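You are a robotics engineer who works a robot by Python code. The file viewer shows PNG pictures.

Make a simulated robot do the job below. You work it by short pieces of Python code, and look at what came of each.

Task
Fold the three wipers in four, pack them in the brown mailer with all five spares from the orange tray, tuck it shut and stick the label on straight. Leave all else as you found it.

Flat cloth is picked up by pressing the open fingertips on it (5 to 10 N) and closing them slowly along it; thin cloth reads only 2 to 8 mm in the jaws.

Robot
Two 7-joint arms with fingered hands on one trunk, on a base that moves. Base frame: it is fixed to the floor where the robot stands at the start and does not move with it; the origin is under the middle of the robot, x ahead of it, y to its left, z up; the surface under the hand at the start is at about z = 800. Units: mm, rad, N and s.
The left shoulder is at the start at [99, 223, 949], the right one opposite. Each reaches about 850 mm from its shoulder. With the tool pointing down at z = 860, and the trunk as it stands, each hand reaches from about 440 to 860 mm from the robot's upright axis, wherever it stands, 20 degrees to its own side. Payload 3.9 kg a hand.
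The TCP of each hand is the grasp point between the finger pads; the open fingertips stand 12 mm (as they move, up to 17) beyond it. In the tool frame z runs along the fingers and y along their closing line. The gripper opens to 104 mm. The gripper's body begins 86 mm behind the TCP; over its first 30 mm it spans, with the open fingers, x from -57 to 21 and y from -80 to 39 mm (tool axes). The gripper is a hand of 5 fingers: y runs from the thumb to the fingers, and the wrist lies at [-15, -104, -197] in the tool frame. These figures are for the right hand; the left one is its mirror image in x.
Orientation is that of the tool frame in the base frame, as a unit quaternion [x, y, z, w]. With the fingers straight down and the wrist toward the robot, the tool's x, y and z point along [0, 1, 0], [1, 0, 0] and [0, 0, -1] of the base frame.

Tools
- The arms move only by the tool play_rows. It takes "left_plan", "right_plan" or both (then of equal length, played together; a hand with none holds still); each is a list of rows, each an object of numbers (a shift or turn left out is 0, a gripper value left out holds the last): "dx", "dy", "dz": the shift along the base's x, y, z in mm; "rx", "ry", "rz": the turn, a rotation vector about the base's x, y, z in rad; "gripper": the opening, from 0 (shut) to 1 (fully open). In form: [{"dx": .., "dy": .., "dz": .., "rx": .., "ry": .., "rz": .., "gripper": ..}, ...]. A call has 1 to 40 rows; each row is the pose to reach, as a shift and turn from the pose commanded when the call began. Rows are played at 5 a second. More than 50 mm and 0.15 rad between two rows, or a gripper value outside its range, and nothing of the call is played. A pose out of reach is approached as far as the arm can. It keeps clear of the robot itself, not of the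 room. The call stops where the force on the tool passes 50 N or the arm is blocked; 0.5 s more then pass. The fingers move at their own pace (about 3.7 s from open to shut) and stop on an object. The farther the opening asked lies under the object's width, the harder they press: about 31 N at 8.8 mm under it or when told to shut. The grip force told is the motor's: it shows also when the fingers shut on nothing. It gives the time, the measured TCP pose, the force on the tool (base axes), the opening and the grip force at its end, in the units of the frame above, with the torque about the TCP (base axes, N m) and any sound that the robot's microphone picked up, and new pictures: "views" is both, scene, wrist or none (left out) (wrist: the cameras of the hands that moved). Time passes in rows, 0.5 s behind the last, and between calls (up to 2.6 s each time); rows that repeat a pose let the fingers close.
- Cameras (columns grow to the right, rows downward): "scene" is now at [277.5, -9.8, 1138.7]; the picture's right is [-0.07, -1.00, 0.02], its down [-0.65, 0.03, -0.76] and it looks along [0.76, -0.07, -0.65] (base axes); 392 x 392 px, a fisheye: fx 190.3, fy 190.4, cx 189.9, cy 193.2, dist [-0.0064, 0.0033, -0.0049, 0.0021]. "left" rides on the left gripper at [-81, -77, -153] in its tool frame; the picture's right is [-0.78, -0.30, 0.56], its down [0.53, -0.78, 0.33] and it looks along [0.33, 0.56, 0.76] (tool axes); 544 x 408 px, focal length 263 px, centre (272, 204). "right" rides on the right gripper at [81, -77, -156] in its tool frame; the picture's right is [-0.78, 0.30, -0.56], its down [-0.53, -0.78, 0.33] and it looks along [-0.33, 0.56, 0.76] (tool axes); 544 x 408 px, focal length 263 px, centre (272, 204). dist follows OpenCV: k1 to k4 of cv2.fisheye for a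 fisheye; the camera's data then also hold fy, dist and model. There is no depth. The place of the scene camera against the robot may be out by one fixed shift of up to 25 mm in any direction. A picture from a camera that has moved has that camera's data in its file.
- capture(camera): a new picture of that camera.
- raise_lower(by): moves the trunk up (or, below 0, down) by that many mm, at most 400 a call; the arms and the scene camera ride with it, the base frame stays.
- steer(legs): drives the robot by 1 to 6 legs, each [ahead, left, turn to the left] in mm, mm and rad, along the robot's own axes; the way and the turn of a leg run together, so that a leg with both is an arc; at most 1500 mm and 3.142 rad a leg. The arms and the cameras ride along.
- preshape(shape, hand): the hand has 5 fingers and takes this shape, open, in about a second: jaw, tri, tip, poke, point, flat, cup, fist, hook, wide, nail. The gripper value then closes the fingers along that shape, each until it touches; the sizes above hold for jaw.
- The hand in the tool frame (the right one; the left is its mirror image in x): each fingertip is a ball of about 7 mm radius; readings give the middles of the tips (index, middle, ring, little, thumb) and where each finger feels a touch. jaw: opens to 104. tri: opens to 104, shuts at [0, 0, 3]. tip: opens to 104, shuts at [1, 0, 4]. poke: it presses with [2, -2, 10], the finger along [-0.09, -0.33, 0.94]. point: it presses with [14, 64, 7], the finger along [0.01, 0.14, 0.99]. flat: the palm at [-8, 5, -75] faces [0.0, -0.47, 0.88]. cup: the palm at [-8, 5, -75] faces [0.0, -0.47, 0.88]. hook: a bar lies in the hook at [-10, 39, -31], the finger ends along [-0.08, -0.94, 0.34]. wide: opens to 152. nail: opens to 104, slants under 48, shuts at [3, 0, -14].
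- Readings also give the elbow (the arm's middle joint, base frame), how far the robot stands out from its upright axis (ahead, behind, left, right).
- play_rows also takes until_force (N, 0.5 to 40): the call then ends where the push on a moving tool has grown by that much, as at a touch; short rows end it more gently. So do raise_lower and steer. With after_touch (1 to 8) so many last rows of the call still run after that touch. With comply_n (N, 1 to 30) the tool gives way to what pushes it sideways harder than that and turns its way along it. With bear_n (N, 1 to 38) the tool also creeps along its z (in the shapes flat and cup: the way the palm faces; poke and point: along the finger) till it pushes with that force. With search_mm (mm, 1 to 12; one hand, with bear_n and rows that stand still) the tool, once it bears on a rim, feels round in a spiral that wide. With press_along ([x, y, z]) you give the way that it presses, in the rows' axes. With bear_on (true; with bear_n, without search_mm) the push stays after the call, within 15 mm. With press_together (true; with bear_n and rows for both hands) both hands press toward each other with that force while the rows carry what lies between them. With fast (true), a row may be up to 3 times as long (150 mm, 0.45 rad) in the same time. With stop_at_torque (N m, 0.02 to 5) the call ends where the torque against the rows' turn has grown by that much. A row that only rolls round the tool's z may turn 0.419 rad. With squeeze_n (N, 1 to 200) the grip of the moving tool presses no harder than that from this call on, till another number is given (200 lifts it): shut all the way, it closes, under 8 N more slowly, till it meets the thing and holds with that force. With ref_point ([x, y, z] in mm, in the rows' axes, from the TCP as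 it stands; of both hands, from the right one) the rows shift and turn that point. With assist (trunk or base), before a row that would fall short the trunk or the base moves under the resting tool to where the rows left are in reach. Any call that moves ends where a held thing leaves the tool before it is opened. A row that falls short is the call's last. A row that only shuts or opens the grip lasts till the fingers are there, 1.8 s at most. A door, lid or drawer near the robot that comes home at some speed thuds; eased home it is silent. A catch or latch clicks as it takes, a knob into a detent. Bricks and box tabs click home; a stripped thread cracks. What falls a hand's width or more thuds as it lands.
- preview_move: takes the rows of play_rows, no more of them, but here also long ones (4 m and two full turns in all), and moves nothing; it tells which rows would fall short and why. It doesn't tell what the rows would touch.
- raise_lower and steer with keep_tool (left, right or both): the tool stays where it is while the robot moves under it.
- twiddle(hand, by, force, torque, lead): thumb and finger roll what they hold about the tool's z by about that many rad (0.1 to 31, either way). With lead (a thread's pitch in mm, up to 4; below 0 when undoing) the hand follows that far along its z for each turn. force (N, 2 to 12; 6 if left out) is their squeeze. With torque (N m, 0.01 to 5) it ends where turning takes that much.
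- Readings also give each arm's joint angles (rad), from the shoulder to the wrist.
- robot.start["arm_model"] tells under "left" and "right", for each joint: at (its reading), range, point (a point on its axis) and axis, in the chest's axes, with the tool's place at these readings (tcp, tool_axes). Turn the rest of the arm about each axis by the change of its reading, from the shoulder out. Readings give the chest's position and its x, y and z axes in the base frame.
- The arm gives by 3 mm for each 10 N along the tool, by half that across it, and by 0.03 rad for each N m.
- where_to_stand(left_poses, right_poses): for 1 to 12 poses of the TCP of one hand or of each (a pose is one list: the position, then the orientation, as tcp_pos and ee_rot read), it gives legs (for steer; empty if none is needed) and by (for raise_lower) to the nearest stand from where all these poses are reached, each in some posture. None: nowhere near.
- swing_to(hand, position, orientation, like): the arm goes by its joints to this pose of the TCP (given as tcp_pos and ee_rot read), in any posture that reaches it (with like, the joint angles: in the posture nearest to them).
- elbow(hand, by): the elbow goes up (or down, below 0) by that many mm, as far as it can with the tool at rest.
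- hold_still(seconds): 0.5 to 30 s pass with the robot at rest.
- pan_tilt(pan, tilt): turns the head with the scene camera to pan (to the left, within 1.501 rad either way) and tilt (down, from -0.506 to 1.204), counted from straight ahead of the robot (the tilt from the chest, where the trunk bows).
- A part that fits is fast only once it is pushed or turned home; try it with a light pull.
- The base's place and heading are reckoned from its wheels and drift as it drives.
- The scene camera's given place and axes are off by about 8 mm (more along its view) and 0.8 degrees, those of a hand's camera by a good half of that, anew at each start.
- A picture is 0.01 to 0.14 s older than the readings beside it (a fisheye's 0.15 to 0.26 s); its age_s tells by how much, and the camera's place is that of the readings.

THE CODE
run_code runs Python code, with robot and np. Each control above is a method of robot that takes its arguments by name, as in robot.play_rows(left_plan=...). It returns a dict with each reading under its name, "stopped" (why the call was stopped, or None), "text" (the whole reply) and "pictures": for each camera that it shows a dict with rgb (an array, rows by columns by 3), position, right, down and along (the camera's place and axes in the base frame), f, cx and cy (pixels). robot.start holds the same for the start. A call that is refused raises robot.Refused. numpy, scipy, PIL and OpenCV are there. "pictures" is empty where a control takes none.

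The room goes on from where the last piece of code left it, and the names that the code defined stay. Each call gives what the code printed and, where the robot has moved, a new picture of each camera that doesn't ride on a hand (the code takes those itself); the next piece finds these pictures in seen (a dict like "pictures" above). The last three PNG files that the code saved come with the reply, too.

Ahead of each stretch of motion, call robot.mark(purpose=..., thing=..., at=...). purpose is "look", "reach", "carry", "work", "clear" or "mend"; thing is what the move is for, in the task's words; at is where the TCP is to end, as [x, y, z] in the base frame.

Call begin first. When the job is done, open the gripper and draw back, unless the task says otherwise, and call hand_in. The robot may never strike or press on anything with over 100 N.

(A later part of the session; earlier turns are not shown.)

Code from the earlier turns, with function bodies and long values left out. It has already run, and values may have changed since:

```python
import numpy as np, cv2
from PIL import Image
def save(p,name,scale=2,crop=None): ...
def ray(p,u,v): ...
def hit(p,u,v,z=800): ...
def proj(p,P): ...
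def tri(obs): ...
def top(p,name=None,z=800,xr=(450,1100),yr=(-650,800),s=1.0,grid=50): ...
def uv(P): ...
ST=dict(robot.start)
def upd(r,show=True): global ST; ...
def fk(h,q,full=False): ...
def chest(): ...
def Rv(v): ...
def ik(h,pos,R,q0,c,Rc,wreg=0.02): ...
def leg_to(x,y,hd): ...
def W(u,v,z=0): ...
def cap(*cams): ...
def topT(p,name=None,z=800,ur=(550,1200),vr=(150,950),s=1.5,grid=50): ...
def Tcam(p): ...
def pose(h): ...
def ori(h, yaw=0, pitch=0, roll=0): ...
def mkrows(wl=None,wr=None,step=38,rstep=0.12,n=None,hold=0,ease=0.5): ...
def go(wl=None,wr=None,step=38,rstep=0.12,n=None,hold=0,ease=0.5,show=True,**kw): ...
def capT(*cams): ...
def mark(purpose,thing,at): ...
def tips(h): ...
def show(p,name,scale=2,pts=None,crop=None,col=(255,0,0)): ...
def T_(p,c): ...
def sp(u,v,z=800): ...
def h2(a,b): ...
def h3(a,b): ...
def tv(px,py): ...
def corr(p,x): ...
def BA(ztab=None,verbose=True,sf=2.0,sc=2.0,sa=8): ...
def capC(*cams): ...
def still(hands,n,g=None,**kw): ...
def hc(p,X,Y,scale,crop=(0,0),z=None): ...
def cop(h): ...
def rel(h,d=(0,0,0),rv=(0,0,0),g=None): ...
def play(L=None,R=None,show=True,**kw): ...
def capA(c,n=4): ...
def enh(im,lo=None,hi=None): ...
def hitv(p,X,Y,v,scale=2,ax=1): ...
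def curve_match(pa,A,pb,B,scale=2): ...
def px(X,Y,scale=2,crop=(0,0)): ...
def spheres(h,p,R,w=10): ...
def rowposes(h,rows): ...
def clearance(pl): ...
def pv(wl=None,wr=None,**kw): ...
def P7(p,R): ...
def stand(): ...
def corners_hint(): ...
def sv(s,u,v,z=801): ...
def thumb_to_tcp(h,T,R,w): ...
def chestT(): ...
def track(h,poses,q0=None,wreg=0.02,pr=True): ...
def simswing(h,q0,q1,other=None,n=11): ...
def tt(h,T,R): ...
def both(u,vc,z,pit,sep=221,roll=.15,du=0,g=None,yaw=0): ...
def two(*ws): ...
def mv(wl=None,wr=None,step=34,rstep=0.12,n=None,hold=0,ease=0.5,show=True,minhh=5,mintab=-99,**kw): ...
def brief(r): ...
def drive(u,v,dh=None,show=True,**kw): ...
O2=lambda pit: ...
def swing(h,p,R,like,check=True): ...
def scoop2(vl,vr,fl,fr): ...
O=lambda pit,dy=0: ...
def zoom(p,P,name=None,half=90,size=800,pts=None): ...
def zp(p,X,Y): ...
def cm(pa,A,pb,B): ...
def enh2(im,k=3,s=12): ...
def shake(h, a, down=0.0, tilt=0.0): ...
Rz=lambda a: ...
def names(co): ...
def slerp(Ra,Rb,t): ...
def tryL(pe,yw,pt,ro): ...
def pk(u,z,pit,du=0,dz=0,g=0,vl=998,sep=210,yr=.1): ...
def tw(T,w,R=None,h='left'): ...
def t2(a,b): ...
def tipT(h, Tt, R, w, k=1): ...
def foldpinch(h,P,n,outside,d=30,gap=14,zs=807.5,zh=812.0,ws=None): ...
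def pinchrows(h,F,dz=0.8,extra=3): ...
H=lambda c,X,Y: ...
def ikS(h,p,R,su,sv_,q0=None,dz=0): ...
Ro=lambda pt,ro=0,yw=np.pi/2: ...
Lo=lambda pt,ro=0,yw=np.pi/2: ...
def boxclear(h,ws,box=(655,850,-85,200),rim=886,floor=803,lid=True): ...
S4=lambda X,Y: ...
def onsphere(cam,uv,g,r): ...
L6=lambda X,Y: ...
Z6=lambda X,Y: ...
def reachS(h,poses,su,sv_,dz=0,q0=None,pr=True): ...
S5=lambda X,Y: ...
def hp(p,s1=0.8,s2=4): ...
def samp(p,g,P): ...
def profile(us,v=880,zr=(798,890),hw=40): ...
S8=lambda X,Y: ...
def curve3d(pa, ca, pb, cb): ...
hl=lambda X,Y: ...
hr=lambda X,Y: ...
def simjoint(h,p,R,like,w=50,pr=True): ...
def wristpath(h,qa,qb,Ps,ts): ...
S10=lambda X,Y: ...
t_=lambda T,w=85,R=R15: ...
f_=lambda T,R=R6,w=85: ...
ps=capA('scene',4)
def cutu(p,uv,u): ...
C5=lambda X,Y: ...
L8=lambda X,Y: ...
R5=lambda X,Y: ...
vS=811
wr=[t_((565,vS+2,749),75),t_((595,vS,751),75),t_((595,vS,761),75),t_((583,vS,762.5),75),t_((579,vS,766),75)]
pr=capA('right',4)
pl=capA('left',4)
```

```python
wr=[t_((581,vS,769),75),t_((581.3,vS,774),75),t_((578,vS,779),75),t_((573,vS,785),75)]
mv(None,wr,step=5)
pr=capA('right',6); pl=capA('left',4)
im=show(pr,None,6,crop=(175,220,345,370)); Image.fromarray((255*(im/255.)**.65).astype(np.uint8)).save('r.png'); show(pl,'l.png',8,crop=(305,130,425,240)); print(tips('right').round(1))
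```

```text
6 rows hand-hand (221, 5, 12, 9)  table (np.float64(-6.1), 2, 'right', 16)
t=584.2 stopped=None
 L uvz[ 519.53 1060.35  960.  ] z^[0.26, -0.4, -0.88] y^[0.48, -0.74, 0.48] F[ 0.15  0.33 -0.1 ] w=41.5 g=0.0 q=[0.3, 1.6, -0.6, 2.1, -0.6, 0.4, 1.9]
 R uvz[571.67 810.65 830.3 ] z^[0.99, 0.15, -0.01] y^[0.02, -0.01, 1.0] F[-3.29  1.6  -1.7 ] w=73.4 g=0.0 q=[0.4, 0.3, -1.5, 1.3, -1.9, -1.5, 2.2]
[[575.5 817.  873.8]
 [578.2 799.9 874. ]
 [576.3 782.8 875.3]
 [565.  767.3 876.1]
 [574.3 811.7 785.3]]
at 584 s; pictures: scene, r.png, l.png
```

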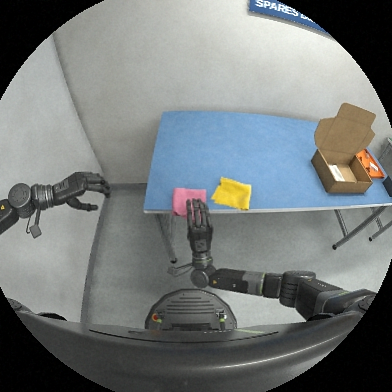

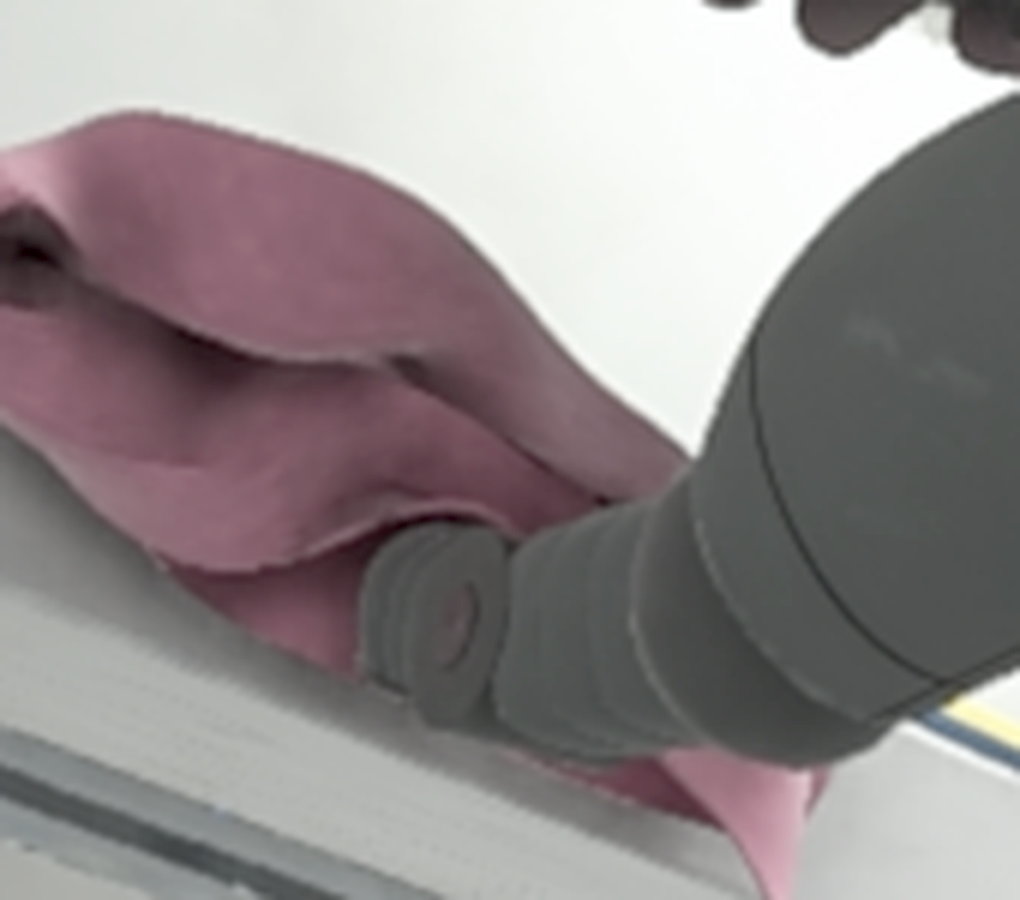

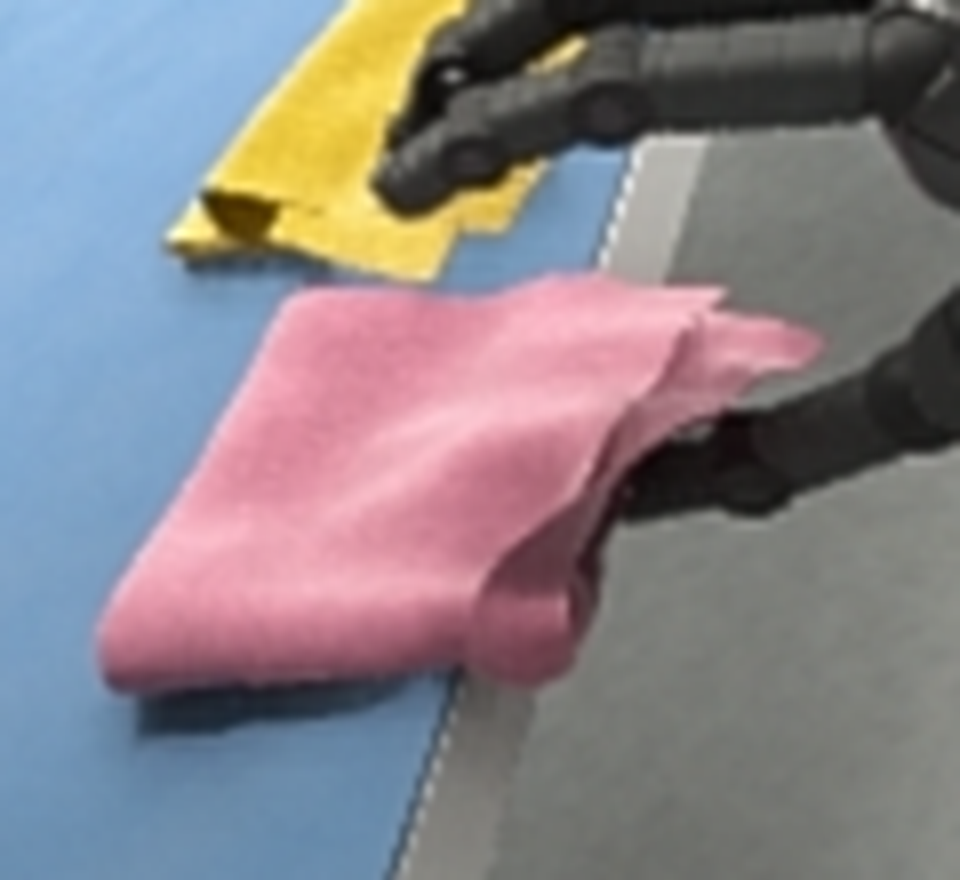

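```python
mark('mend','pink wiper',t_((571,vS,779),75)[0])
mv(None,[t_((573,vS,775),75),t_((575,vS,766),75),t_((582,vS,765.5),75),t_((582.3,vS,772.5),75)],step=6,show=False)
pr0_=capA('right',5); print(tips('right')[4].round(1),ST['right_force'] if 'right_force' in ST else '')
mv(None,[t_((577,vS,775),75),t_((571,vS,779),75)],step=5)
pr=capA('right',6)
gam=lambda im:(255*(im/255.)**.65).astype(np.uint8)
Image.fromarray(gam(show(pr0_,None,6,crop=(175,220,345,370)))).save('r0.png'); Image.fromarray(gam(show(pr,None,6,crop=(175,220,345,370)))).save('r.png'); print(tips('right').round(1))
```

```text
[582.  811.2 771.9] 
3 rows hand-hand (223, 2, 12, 9)  table (np.float64(-3.3), 0, 'right', 16)
t=586.9 stopped=None
 L uvz[ 519.55 1060.25  960.  ] z^[0.26, -0.4, -0.88] y^[0.48, -0.74, 0.48] F[ 0.04  0.41 -0.3 ] w=41.5 g=0.1 q=[0.3, 1.6, -0.6, 2.1, -0.6, 0.4, 1.9]
 R uvz[568.76 810.49 824.5 ] z^[0.99, 0.15, -0.02] y^[0.02, 0.0, 1.0] F[-2.98  1.55 -1.9 ] w=73.4 g=0.1 q=[0.4, 0.3, -1.5, 1.3, -1.9, -1.5, 2.2]
[[572.9 817.3 867.9]
 [575.7 800.2 868.3]
 [573.8 783.  869.7]
 [562.6 767.6 870.7]
 [571.  811.1 779.4]]
at 587 s; pictures: scene, r0.png, r.png
```

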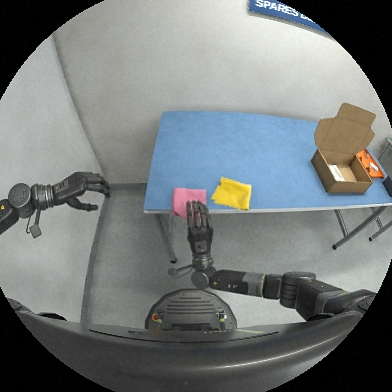

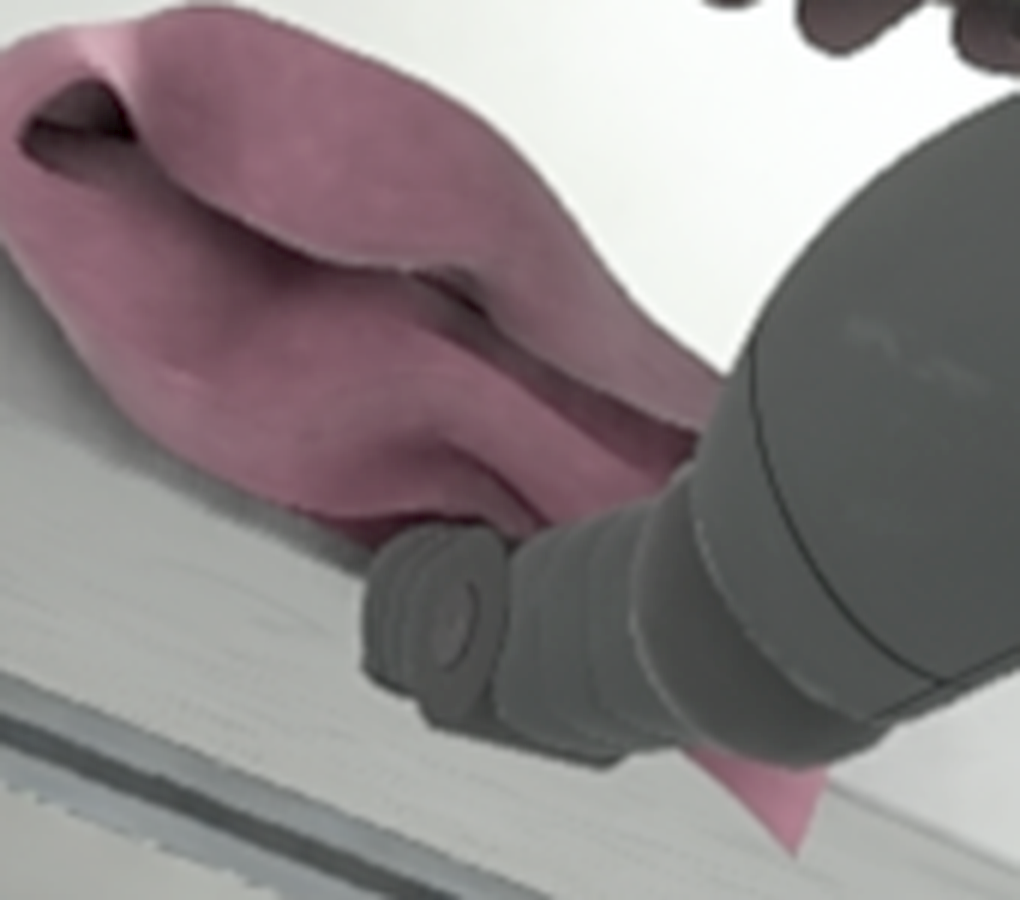

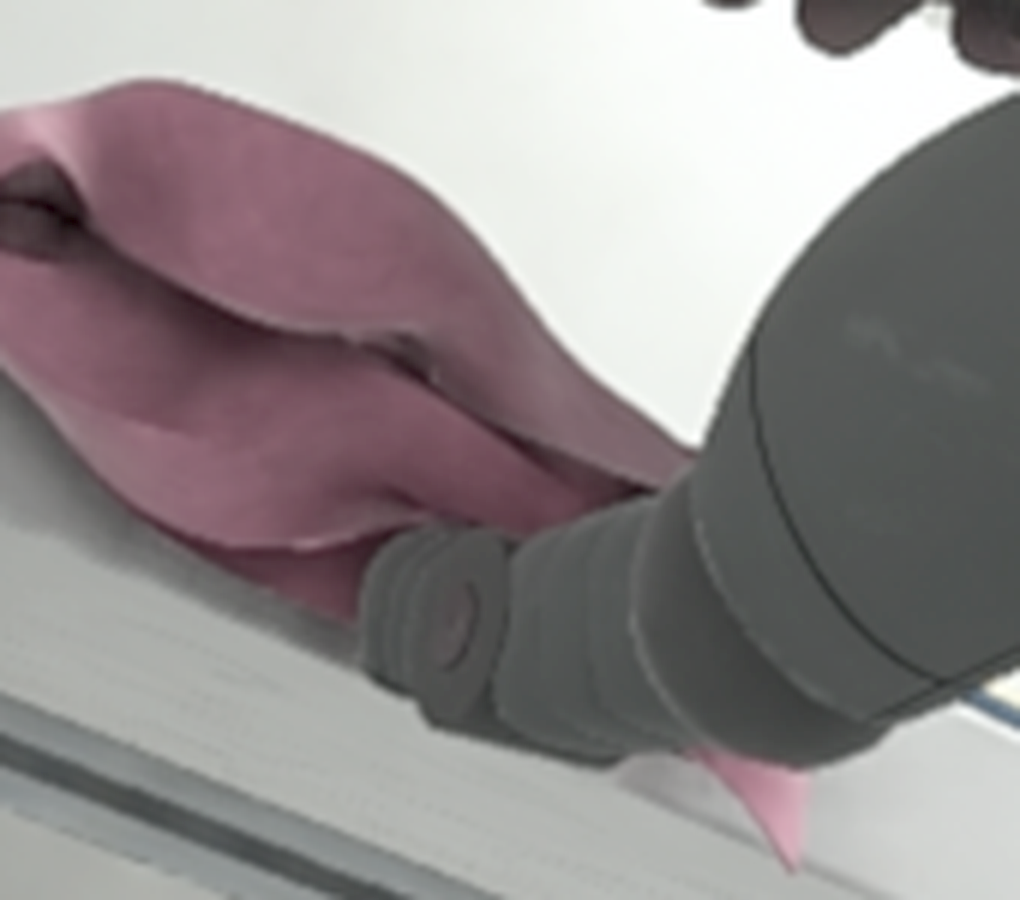

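```python
def camat(p,h,P,R):
    p0,R0=pose(h); q=dict(p); M=R@R0.T
    q['position']=np.array(P)+M@(np.array(p['position'])-p0)
    for k in ('right','down','along'): q[k]=M@np.array(p[k])
    return q
print([k for k in pr.keys()])
qc=camat(pr,'right',(560.9,555.7,917.7),ori('right',0,.1,.1))
def cutv(p,uv,v):
    d=ray(p,*uv); o=np.array(p['position']); return o+d*(v-o[1])/d[1]
for q in [(47,357),(33,387),(58,326)]: print(q,[cutv(qc,H(qc,*q)[1:],v).round() for v in (756,762)])
print(hit(*H(qc,62,326),800.2),hit(*H(qc,560,590),800.2))
C6=lambda X,Y:(175+(X+.5)/6-.5,220+(Y+.5)/6-.5)
for q in [(135,510),(358,622),(795,872)]: print([cutu(pr,C6(*q),u).round(1) for u in (578,585)])
for q in [(100,552),(350,662),(640,785),(880,890)]: print('slab',cutu(pr,C6(*q),590).round(1))
```

```text
['position', 'right', 'down', 'along', 'f', 'cx', 'cy', 'age_s', 'rgb', 'cam', 'raw']
(47, 357) [array([579., 756., 793.]), array([584., 762., 780.])]
(33, 387) [array([568., 756., 780.]), array([573., 762., 767.])]
(58, 326) [array([588., 756., 807.]), array([593., 762., 795.])]
[591.66 758.54 800.2 ] [585.99 480.38 800.2 ]
[array([578. , 841.5, 775.1]), array([585. , 840.5, 776. ])]
[array([578. , 815.2, 773.9]), array([585. , 813.1, 774.7])]
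[array([578. , 757.5, 768.5]), array([585. , 753.1, 769.2])]
slab [590.  841.2 771.5]
slab [590.  810.8 771.3]
slab [590.  772.5 771.6]
slab [590.  737.9 771.4]
at 587 s; pictures: none, as the robot has not moved
```

```python
mv(None,[t_((573,vS,786),75),t_((578,vS,788),75)],step=6,show=False)
r=play(None,[rel('right',(2.0*i,0,0)) for i in range(1,6)],until_force=2.5)
print(tips('right')[4].round(1))
pr=capA('right',4); Image.fromarray(gam(show(pr,None,6,crop=(175,220,345,370)))).save('r0.png')
```

```text
t=589.5 stopped=stopped in row 4 (right hand): the force on the tool changed by as much as was asked; the commanded pose now lies on the row's line, as far along as the tool got
 L uvz[ 519.75 1060.29  959.9 ] z^[0.26, -0.4, -0.88] y^[0.48, -0.74, 0.48] F[0.28 0.15 0.  ] w=41.5 g=0.0 q=[0.3, 1.6, -0.6, 2.1, -0.6, 0.4, 1.9]
 R uvz[580.02 810.96 832.7 ] z^[0.99, 0.15, -0.01] y^[0.01, -0.0, 1.0] F[-3.76  1.33 -1.5 ] w=73.4 g=0.0 q=[0.4, 0.3, -1.4, 1.3, -1.9, -1.5, 2.2]
[582.7 811.9 787.7]
at 590 s; pictures: scene, r0.png
```

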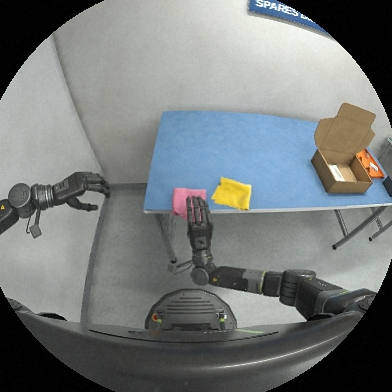

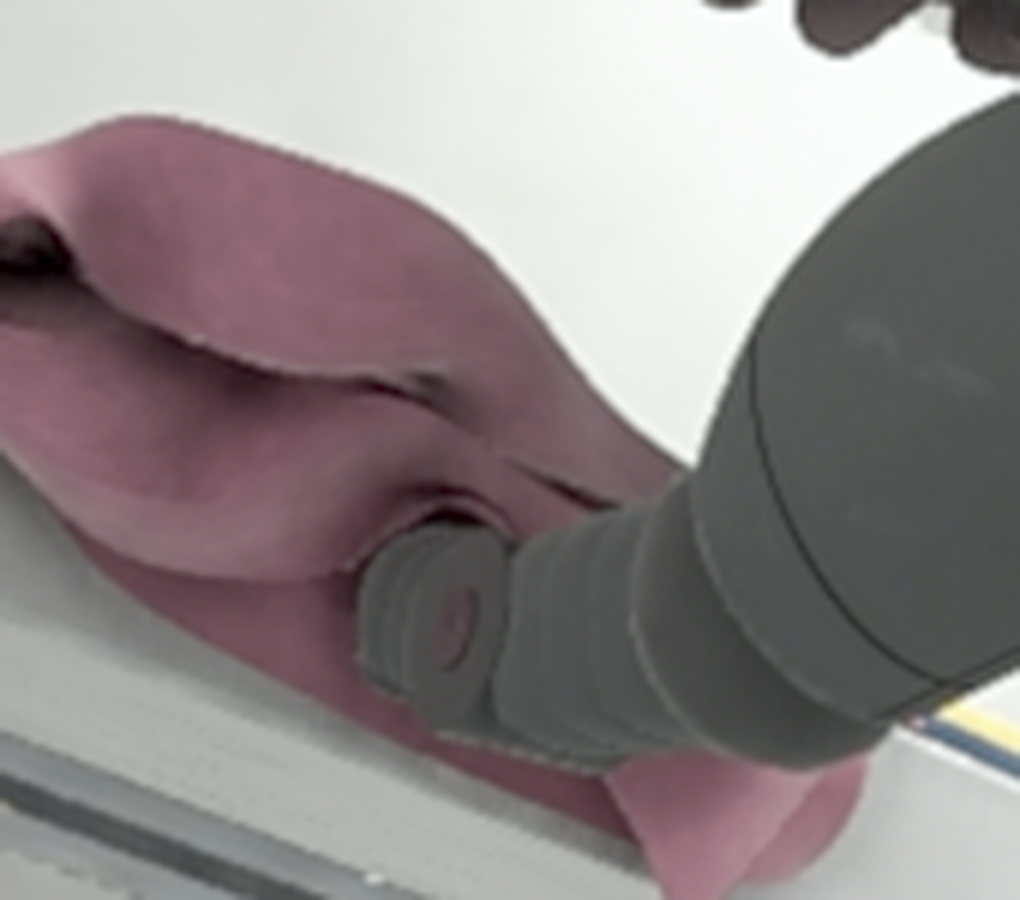

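```python
play(None,[rel('right',(1.0,0,0))]+[rel('right',(1.2,0,-3.0*i)) for i in range(1,5)])
print(tips('right')[4].round(1))
pr=capA('right',4); pl=capA('left',3); Image.fromarray(gam(show(pr,None,6,crop=(175,220,345,370)))).save('r0.png'); show(pl,'l.png',8,crop=(305,130,425,240))
```

```text
t=591.0 stopped=None
 L uvz[ 518.63 1060.31  960.3 ] z^[0.26, -0.4, -0.88] y^[0.47, -0.74, 0.48] F[ 0.1   0.02 -0.1 ] w=41.5 g=0.1 q=[0.3, 1.6, -0.6, 2.1, -0.6, 0.4, 1.9]
 R uvz[579.35 810.76 822.7 ] z^[0.99, 0.15, -0.01] y^[0.02, -0.01, 1.0] F[-6.86  1.13  1.6 ] w=74.6 g=0.0 q=[0.4, 0.3, -1.4, 1.2, -1.9, -1.5, 2.3]
[583.  811.9 779.3]
at 592 s; pictures: scene, r0.png, l.png
```

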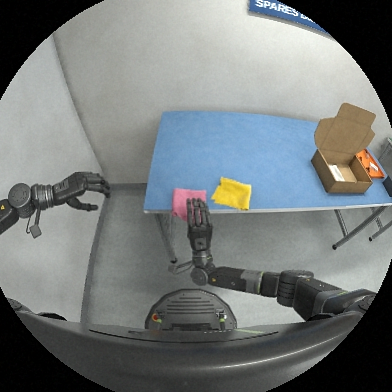

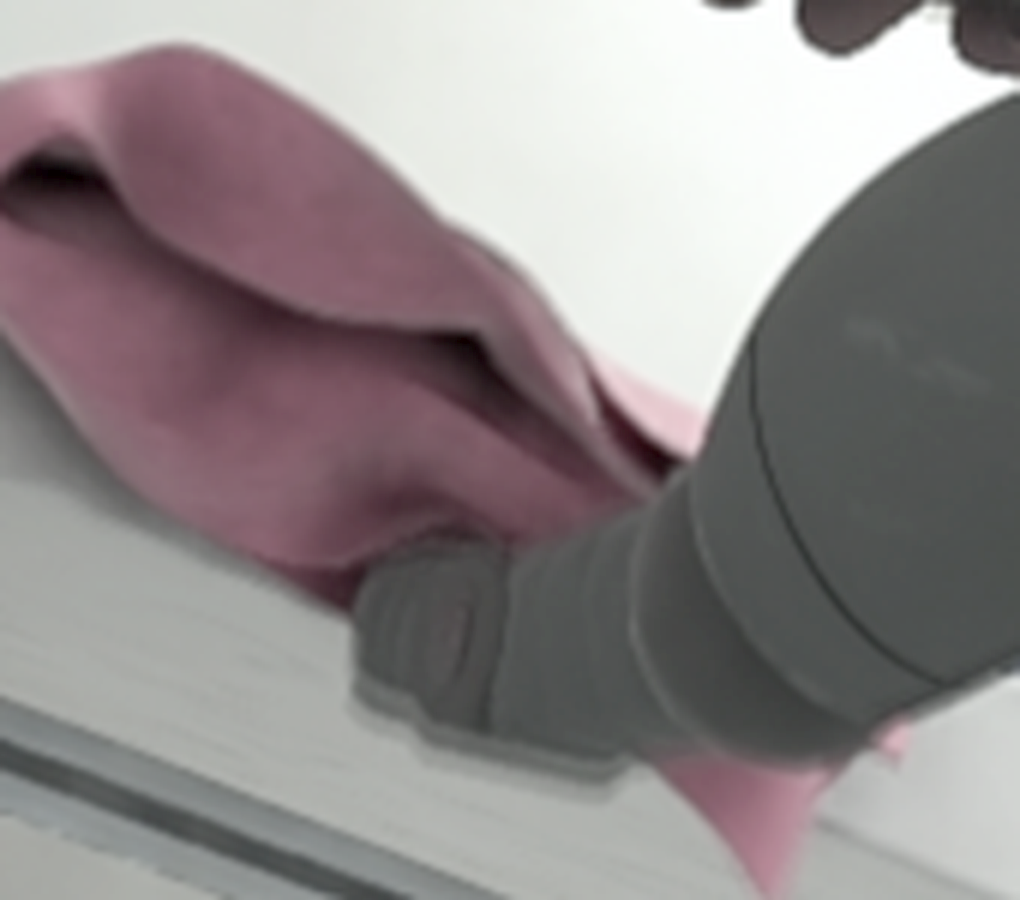

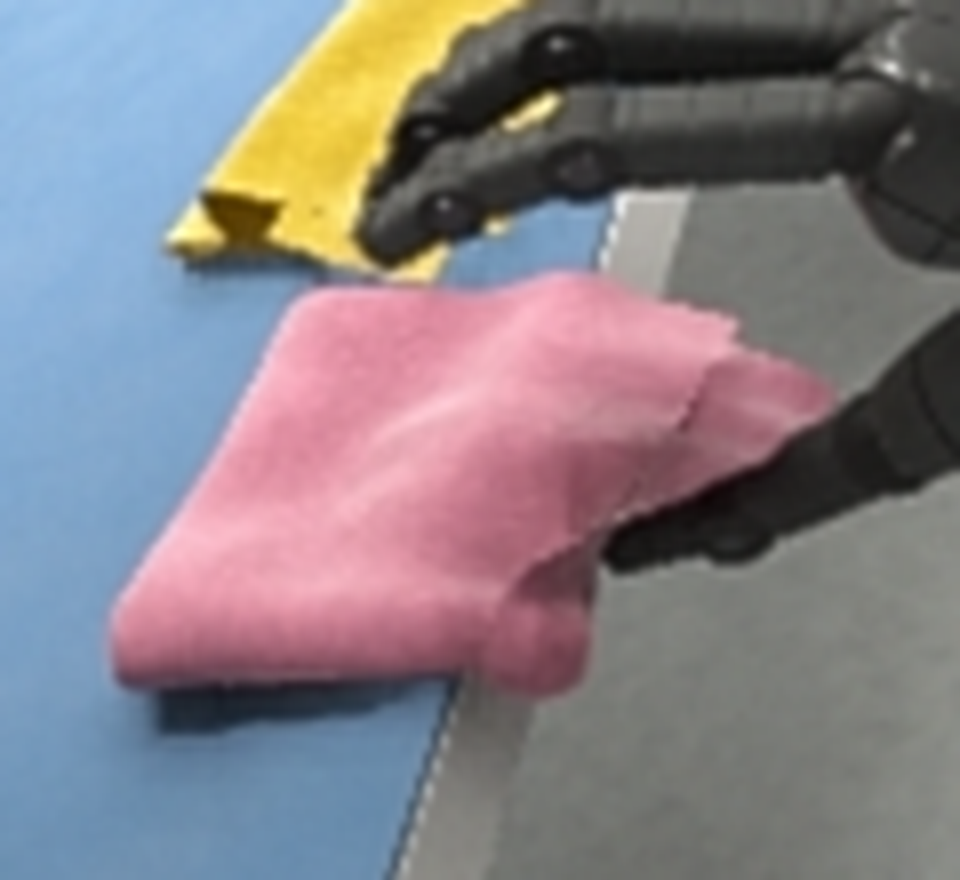

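```python
upd(robot.hold_still(seconds=0.5)); print(tips('right')[4].round(1))
pr=capA('right',6); im=gam(show(pr,None,6,crop=(175,220,345,370))); Image.fromarray(im).save('r0.png')
for z in (765,768,771.4,774.5):
    print(z,[((proj(pr,np.array([588,v,z]))+.5-np.array([175,220]))*6).round() for v in (835,825)])
```

```text
t=592.0 stopped=None
 L uvz[ 519.55 1060.25  960.1 ] z^[0.26, -0.4, -0.88] y^[0.48, -0.74, 0.48] F[ 0.18  0.13 -0.2 ] w=41.5 g=0.1 q=[0.3, 1.6, -0.6, 2.1, -0.6, 0.4, 1.9]
 R uvz[581.29 810.66 820.9 ] z^[0.99, 0.15, -0.02] y^[0.02, -0.01, 1.0] F[-4.38  1.43 -2.3 ] w=74.1 g=0.1 q=[0.4, 0.3, -1.4, 1.2, -1.9, -1.5, 2.3]
  > left_mean force: [0.16, 0.03, -0.22]
  > right_mean force: [-4.33, 2.33, -1.95]
[582.4 810.7 773. ]
765 [array([173., 608.]), array([264., 646.])]
768 [array([187., 577.]), array([276., 615.])]
771.4 [array([201., 543.]), array([290., 581.])]
774.5 [array([215., 512.]), array([302., 550.])]
at 592 s; pictures: scene, r0.png
```

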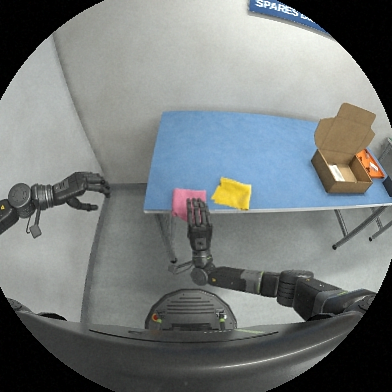

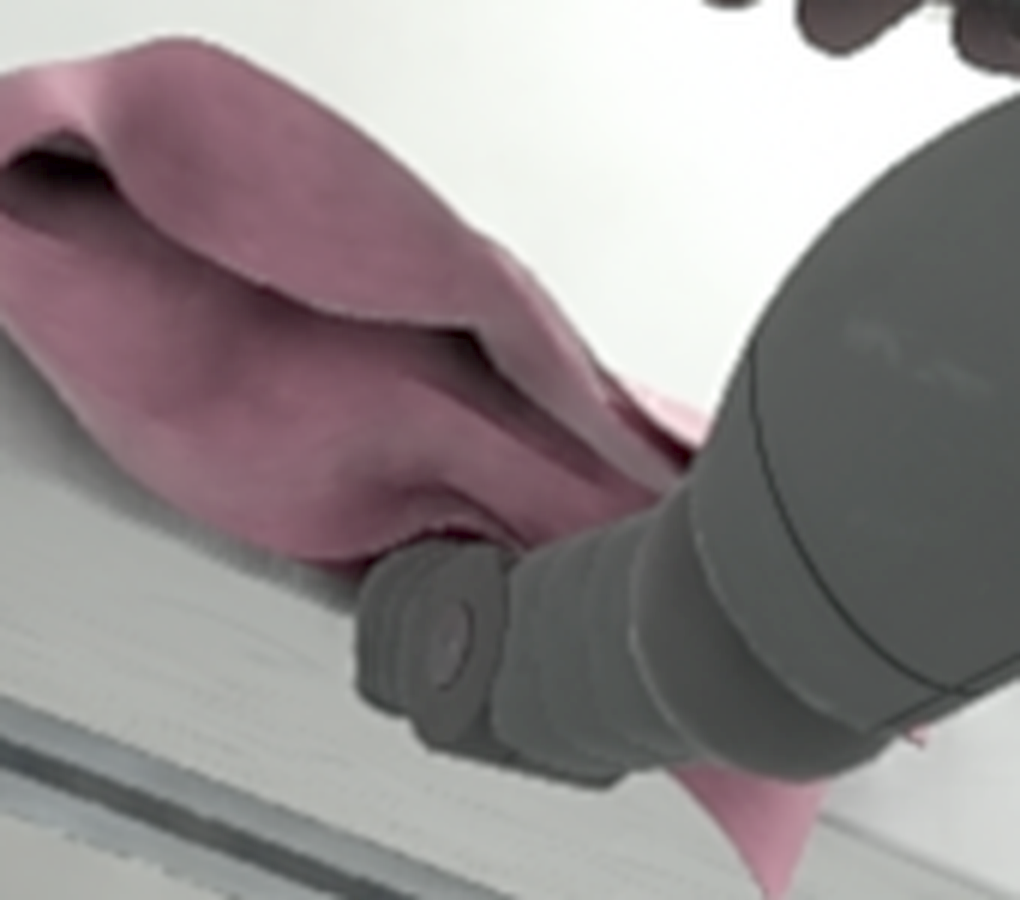

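```python
play(None,[rel('right',d) for d in [(-1.5,0,2),(-3,0,5),(-5.5,0,8.5),(-7.5,0,12)]])
print(tips('right')[4].round(1))
pr=capA('right',6); Image.fromarray(gam(show(pr,None,6,crop=(175,220,345,370)))).save('r0.png')
```

```text
t=593.4 stopped=None
 L uvz[ 519.55 1060.25  960.  ] z^[0.26, -0.4, -0.88] y^[0.48, -0.74, 0.48] F[-0.03  0.2  -0.1 ] w=41.5 g=0.1 q=[0.3, 1.6, -0.6, 2.1, -0.6, 0.4, 1.9]
 R uvz[573.79 810.68 833.4 ] z^[0.99, 0.15, -0.01] y^[0.01, -0.0, 1.0] F[-3.28  1.5  -1.7 ] w=74.0 g=0.0 q=[0.4, 0.3, -1.4, 1.3, -1.9, -1.5, 2.2]
[575.8 812.1 788.6]
at 593 s; pictures: scene, r0.png
```

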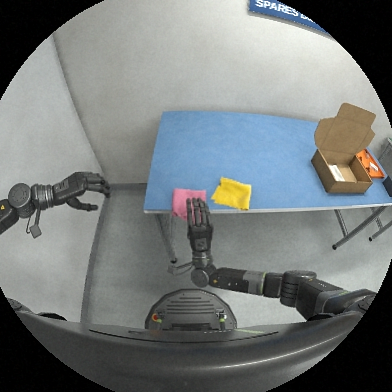

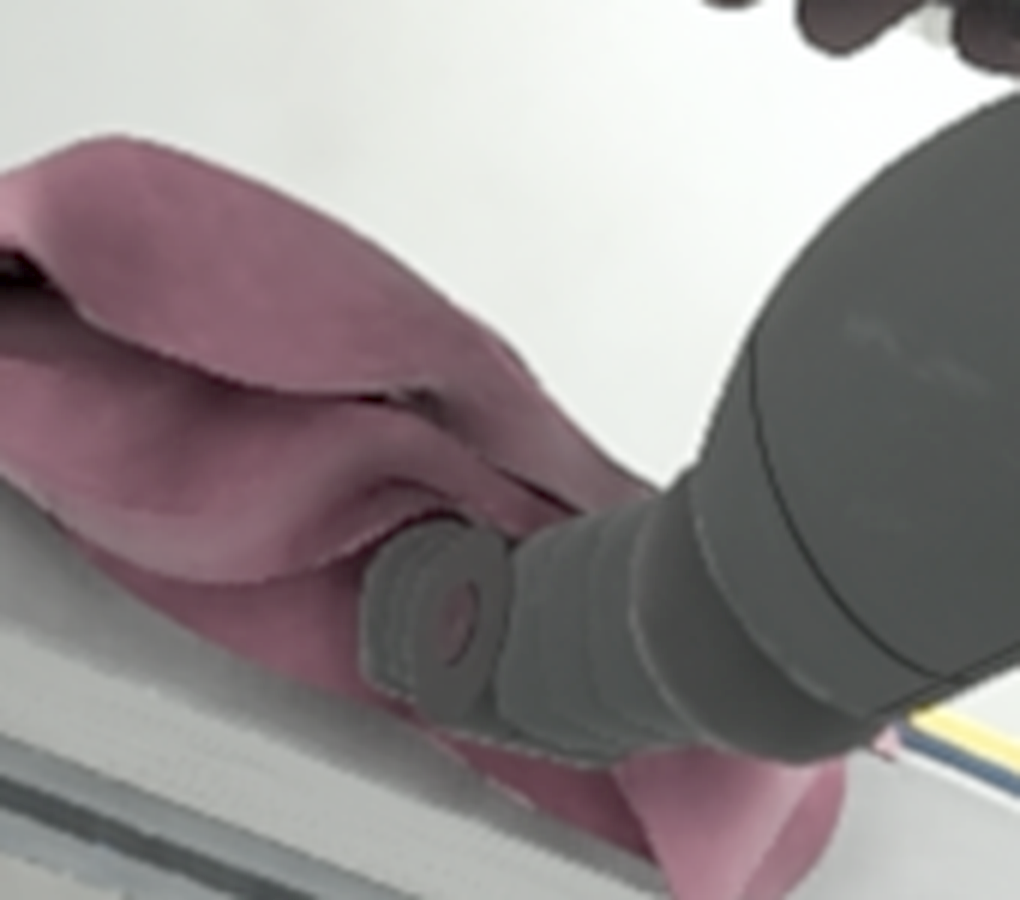

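```python
wr=[t_((573,825,792),75),t_((571,842,796),75),t_((568,858,799),75)]
mark('mend','pink wiper',wr[-1][0])
mv(None,wr,step=10)
pr=capA('right',6); pl=capA('left',3); Image.fromarray(gam(show(pr,None,5,crop=(175,220,385,400)))).save('r0.png'); show(pl,'l.png',8,crop=(305,130,425,240))
```

```text
6 rows hand-hand (172, 5, 12, 9)  table (np.float64(-0.7), 0, 'right', 16)
t=595.0 stopped=None
 L uvz[ 519.42 1060.44  960.  ] z^[0.26, -0.4, -0.88] y^[0.48, -0.74, 0.48] F[0.05 0.31 0.  ] w=41.5 g=0.0 q=[0.3, 1.6, -0.6, 2.1, -0.6, 0.4, 1.9]
 R uvz[566.26 857.98 843.6 ] z^[0.99, 0.15, -0.02] y^[0.02, -0.0, 1.0] F[-3.36  1.39 -1.7 ] w=74.0 g=0.0 q=[0.4, 0.2, -1.4, 1.3, -1.9, -1.5, 2.2]
at 595 s; pictures: scene, r0.png, l.png
```

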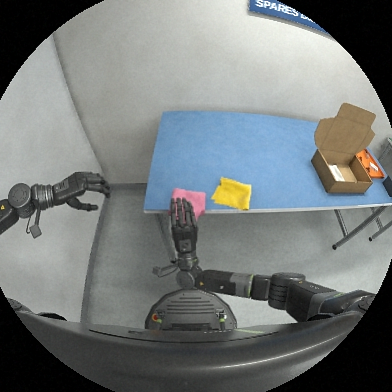

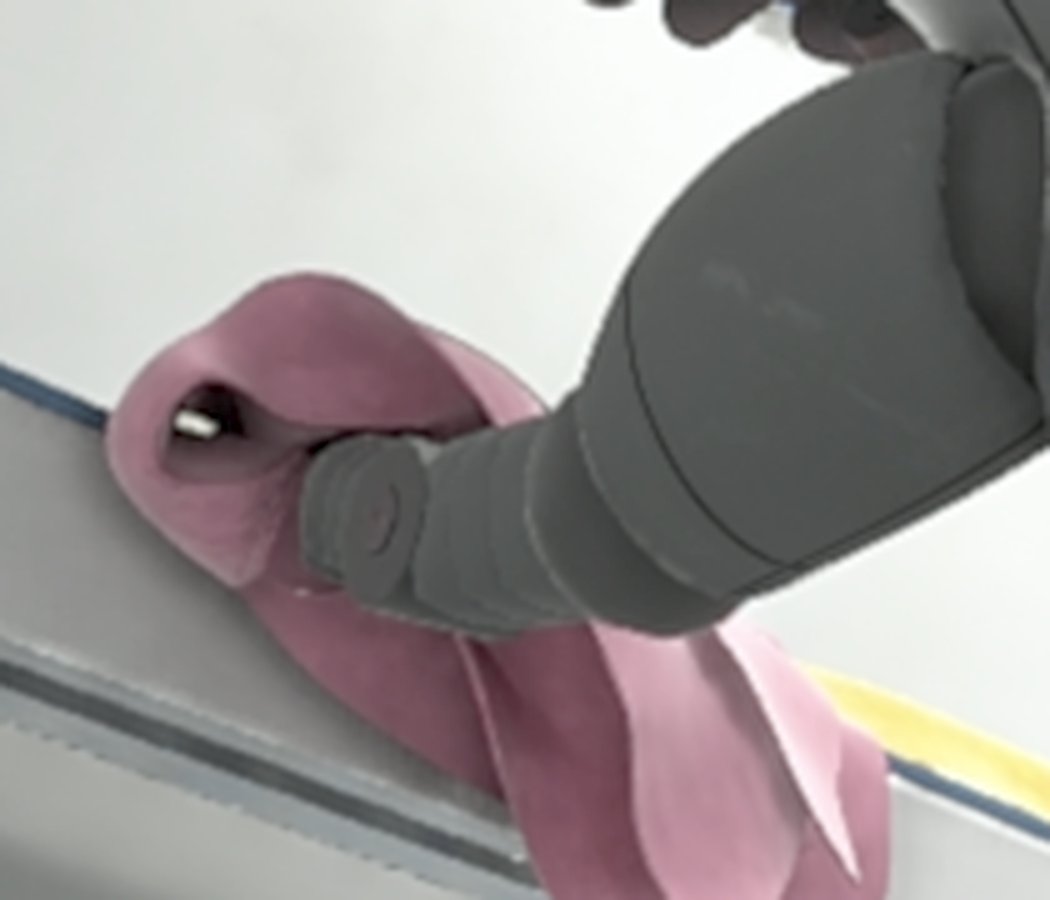

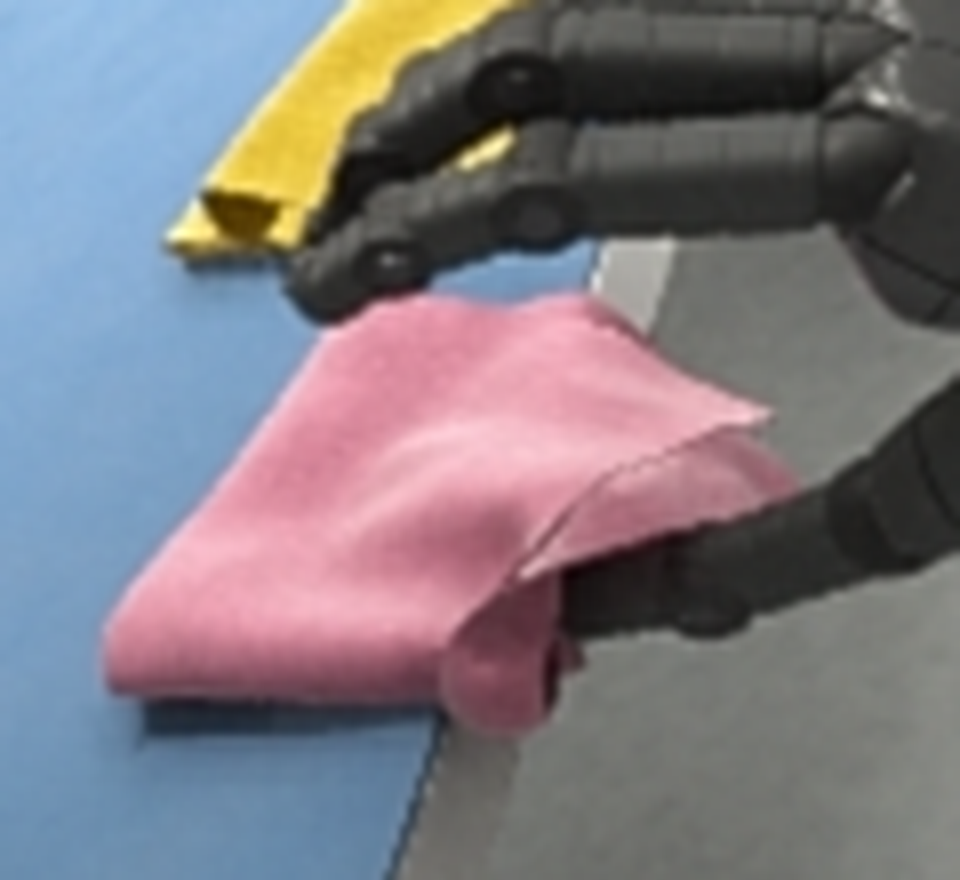

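```python
ps=capA('scene',5); pr=capA('right',6); pl=capA('left',5)
show(ps,'s.png',12,crop=(160,170,235,235)); Image.fromarray(gam(show(pr,None,4,crop=(175,220,425,408)))).save('r0.png'); top(pl,'t.png',810,(520,700),(730,920),4,20)
C5=lambda X,Y:(175+(X+.5)/5-.5,220+(Y+.5)/5-.5)
for q in [(245,595),(310,680),(400,745),(505,805)]: print(cutu(pr,C5(*q),586).round(1))
```

```text
[586.  862.7 783.7]
[586.  850.6 777.7]
[586.  836.  774.6]
[586.  819.2 772.7]
at 595 s; pictures: s.png, r0.png, t.png
```

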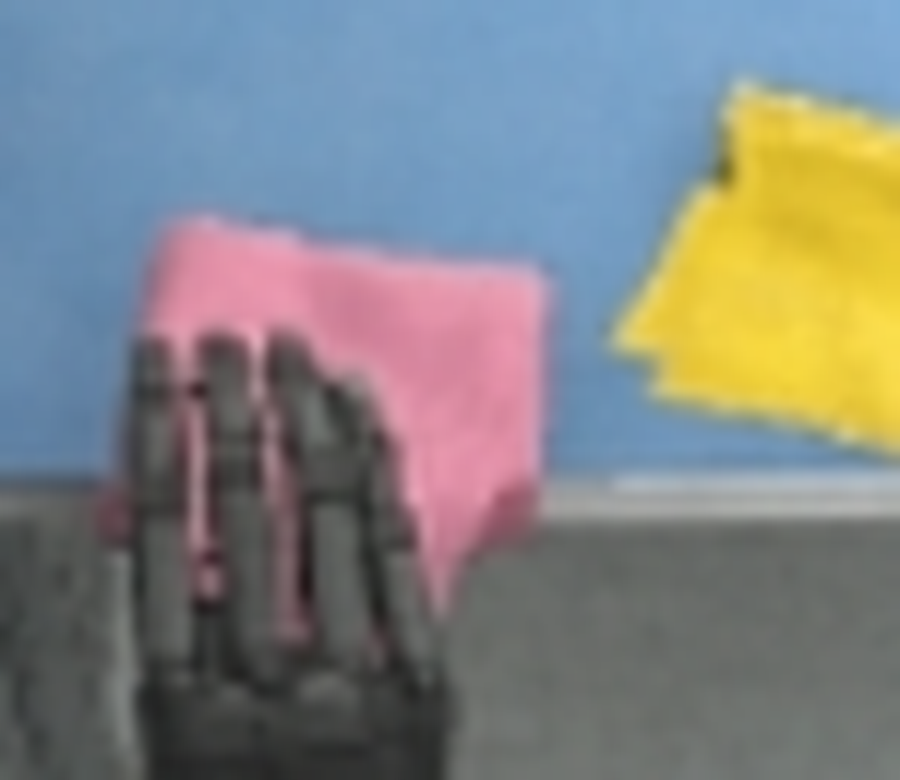

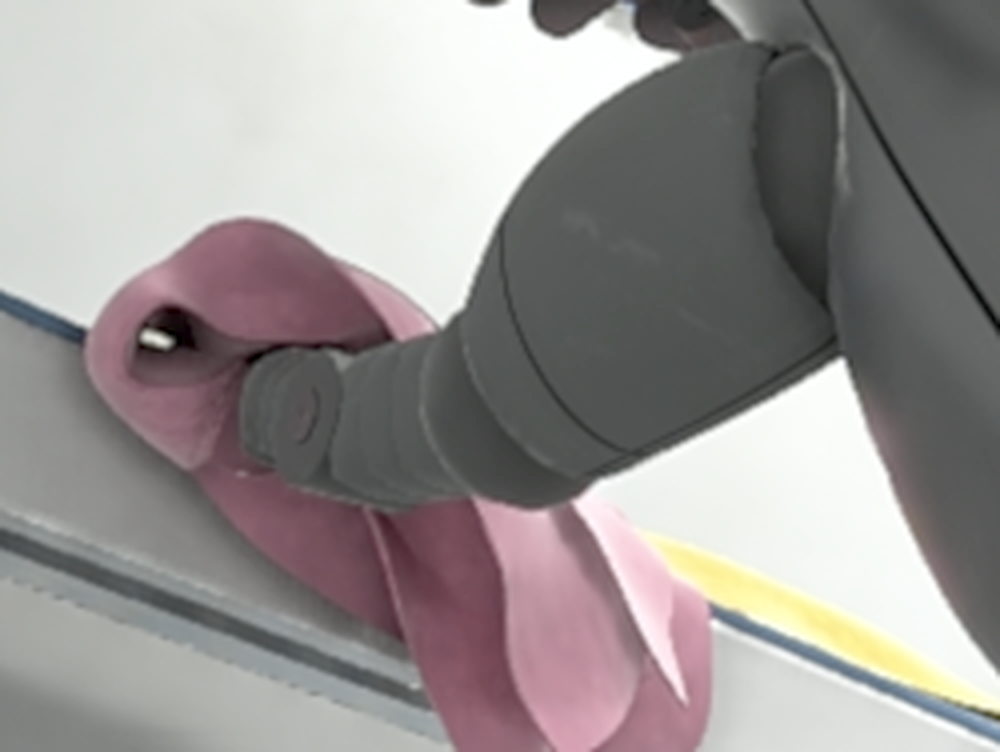

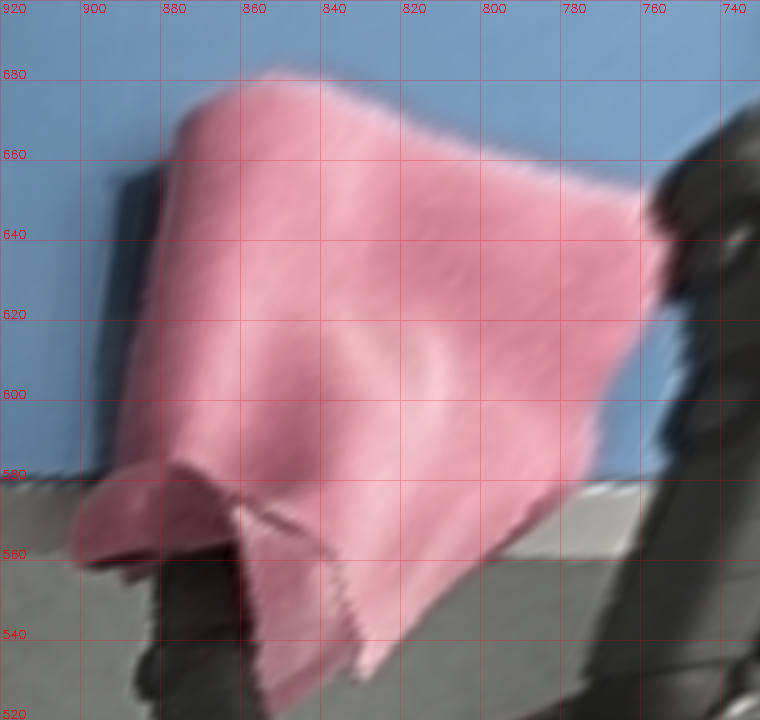

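```python
RH=Lo(0.0,0.05)
wl=[((585,960,925),ori('left',1.35,.3,0),30),((628,870,880),RH,30),((632,836,836),RH,30)]
track('left',wl)
mark('mend','pink wiper',(632,836,815))
mv(wl,None,step=30)
r=play([rel('left',(0,0,-4.0*i)) for i in range(1,8)],None,until_force=3)
print(tips('left').round(1))
ps=capA('scene',3); pr=capA('right',5); pl=capA('left',4)
Image.fromarray(gam(show(pr,None,4,crop=(175,220,425,408)))).save('r0.png'); show(pl,'l.png',2)
```

```text
0 [1.22, 1.01, -1.37, 1.79, -1.08, 0.78, 2.21] e=0,0.00 elbow [ 331. 1309. 1111.]
1 [1.39, 0.52, -1.55, 1.38, -1.22, 1.02, 2.27] e=0,0.00 elbow [ 442. 1189. 1116.]
2 [1.29, 0.41, -1.53, 1.27, -1.29, 0.98, 2.25] e=0,0.00 elbow [ 449. 1155. 1085.]
11 rows hand-hand (30, 6, 12, 12)  table (np.float64(23.8), 10, 'left', 13)
t=598.0 stopped=None
 L uvz[633.4  835.06 835.6 ] z^[-0.05, -0.0, -1.0] y^[-0.0, -1.0, 0.0] F[-0.13  0.18  0.4 ] w=31.3 g=0.1 q=[1.1, 0.4, -1.1, 1.3, -1.6, 1.2, 2.3]
 R uvz[567.48 857.27 843.2 ] z^[0.99, 0.15, -0.02] y^[0.02, -0.0, 1.0] F[-3.15  1.32 -1.7 ] w=74.0 g=0.0 q=[0.4, 0.2, -1.4, 1.3, -1.9, -1.5, 2.2]
t=600.0 stopped=stopped in row 7 (left hand): the force on the tool changed by as much as was asked; the commanded pose now lies on the row's line, as far along as the tool got
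 L uvz[632.8  834.36 813.9 ] z^[-0.05, 0.0, -1.0] y^[-0.0, -1.0, -0.0] F[-0.69 -0.11  2.1 ] w=30.8 g=0.0 q=[1.0, 0.4, -1.2, 1.2, -1.6, 1.2, 2.3]
 R uvz[567.17 857.32 843.2 ] z^[0.99, 0.15, -0.02] y^[0.02, -0.0, 1.0] F[-3.18  1.52 -1.8 ] w=74.0 g=0.2 q=[0.4, 0.2, -1.4, 1.3, -1.9, -1.5, 2.2]
[[626.7 811.8 810.4]
 [643.6 812.3 808.9]
 [659.8 811.  812.5]
 [675.6 810.1 822.5]
 [632.1 857.5 811.1]]
at 600 s; pictures: scene, r0.png, l.png
```

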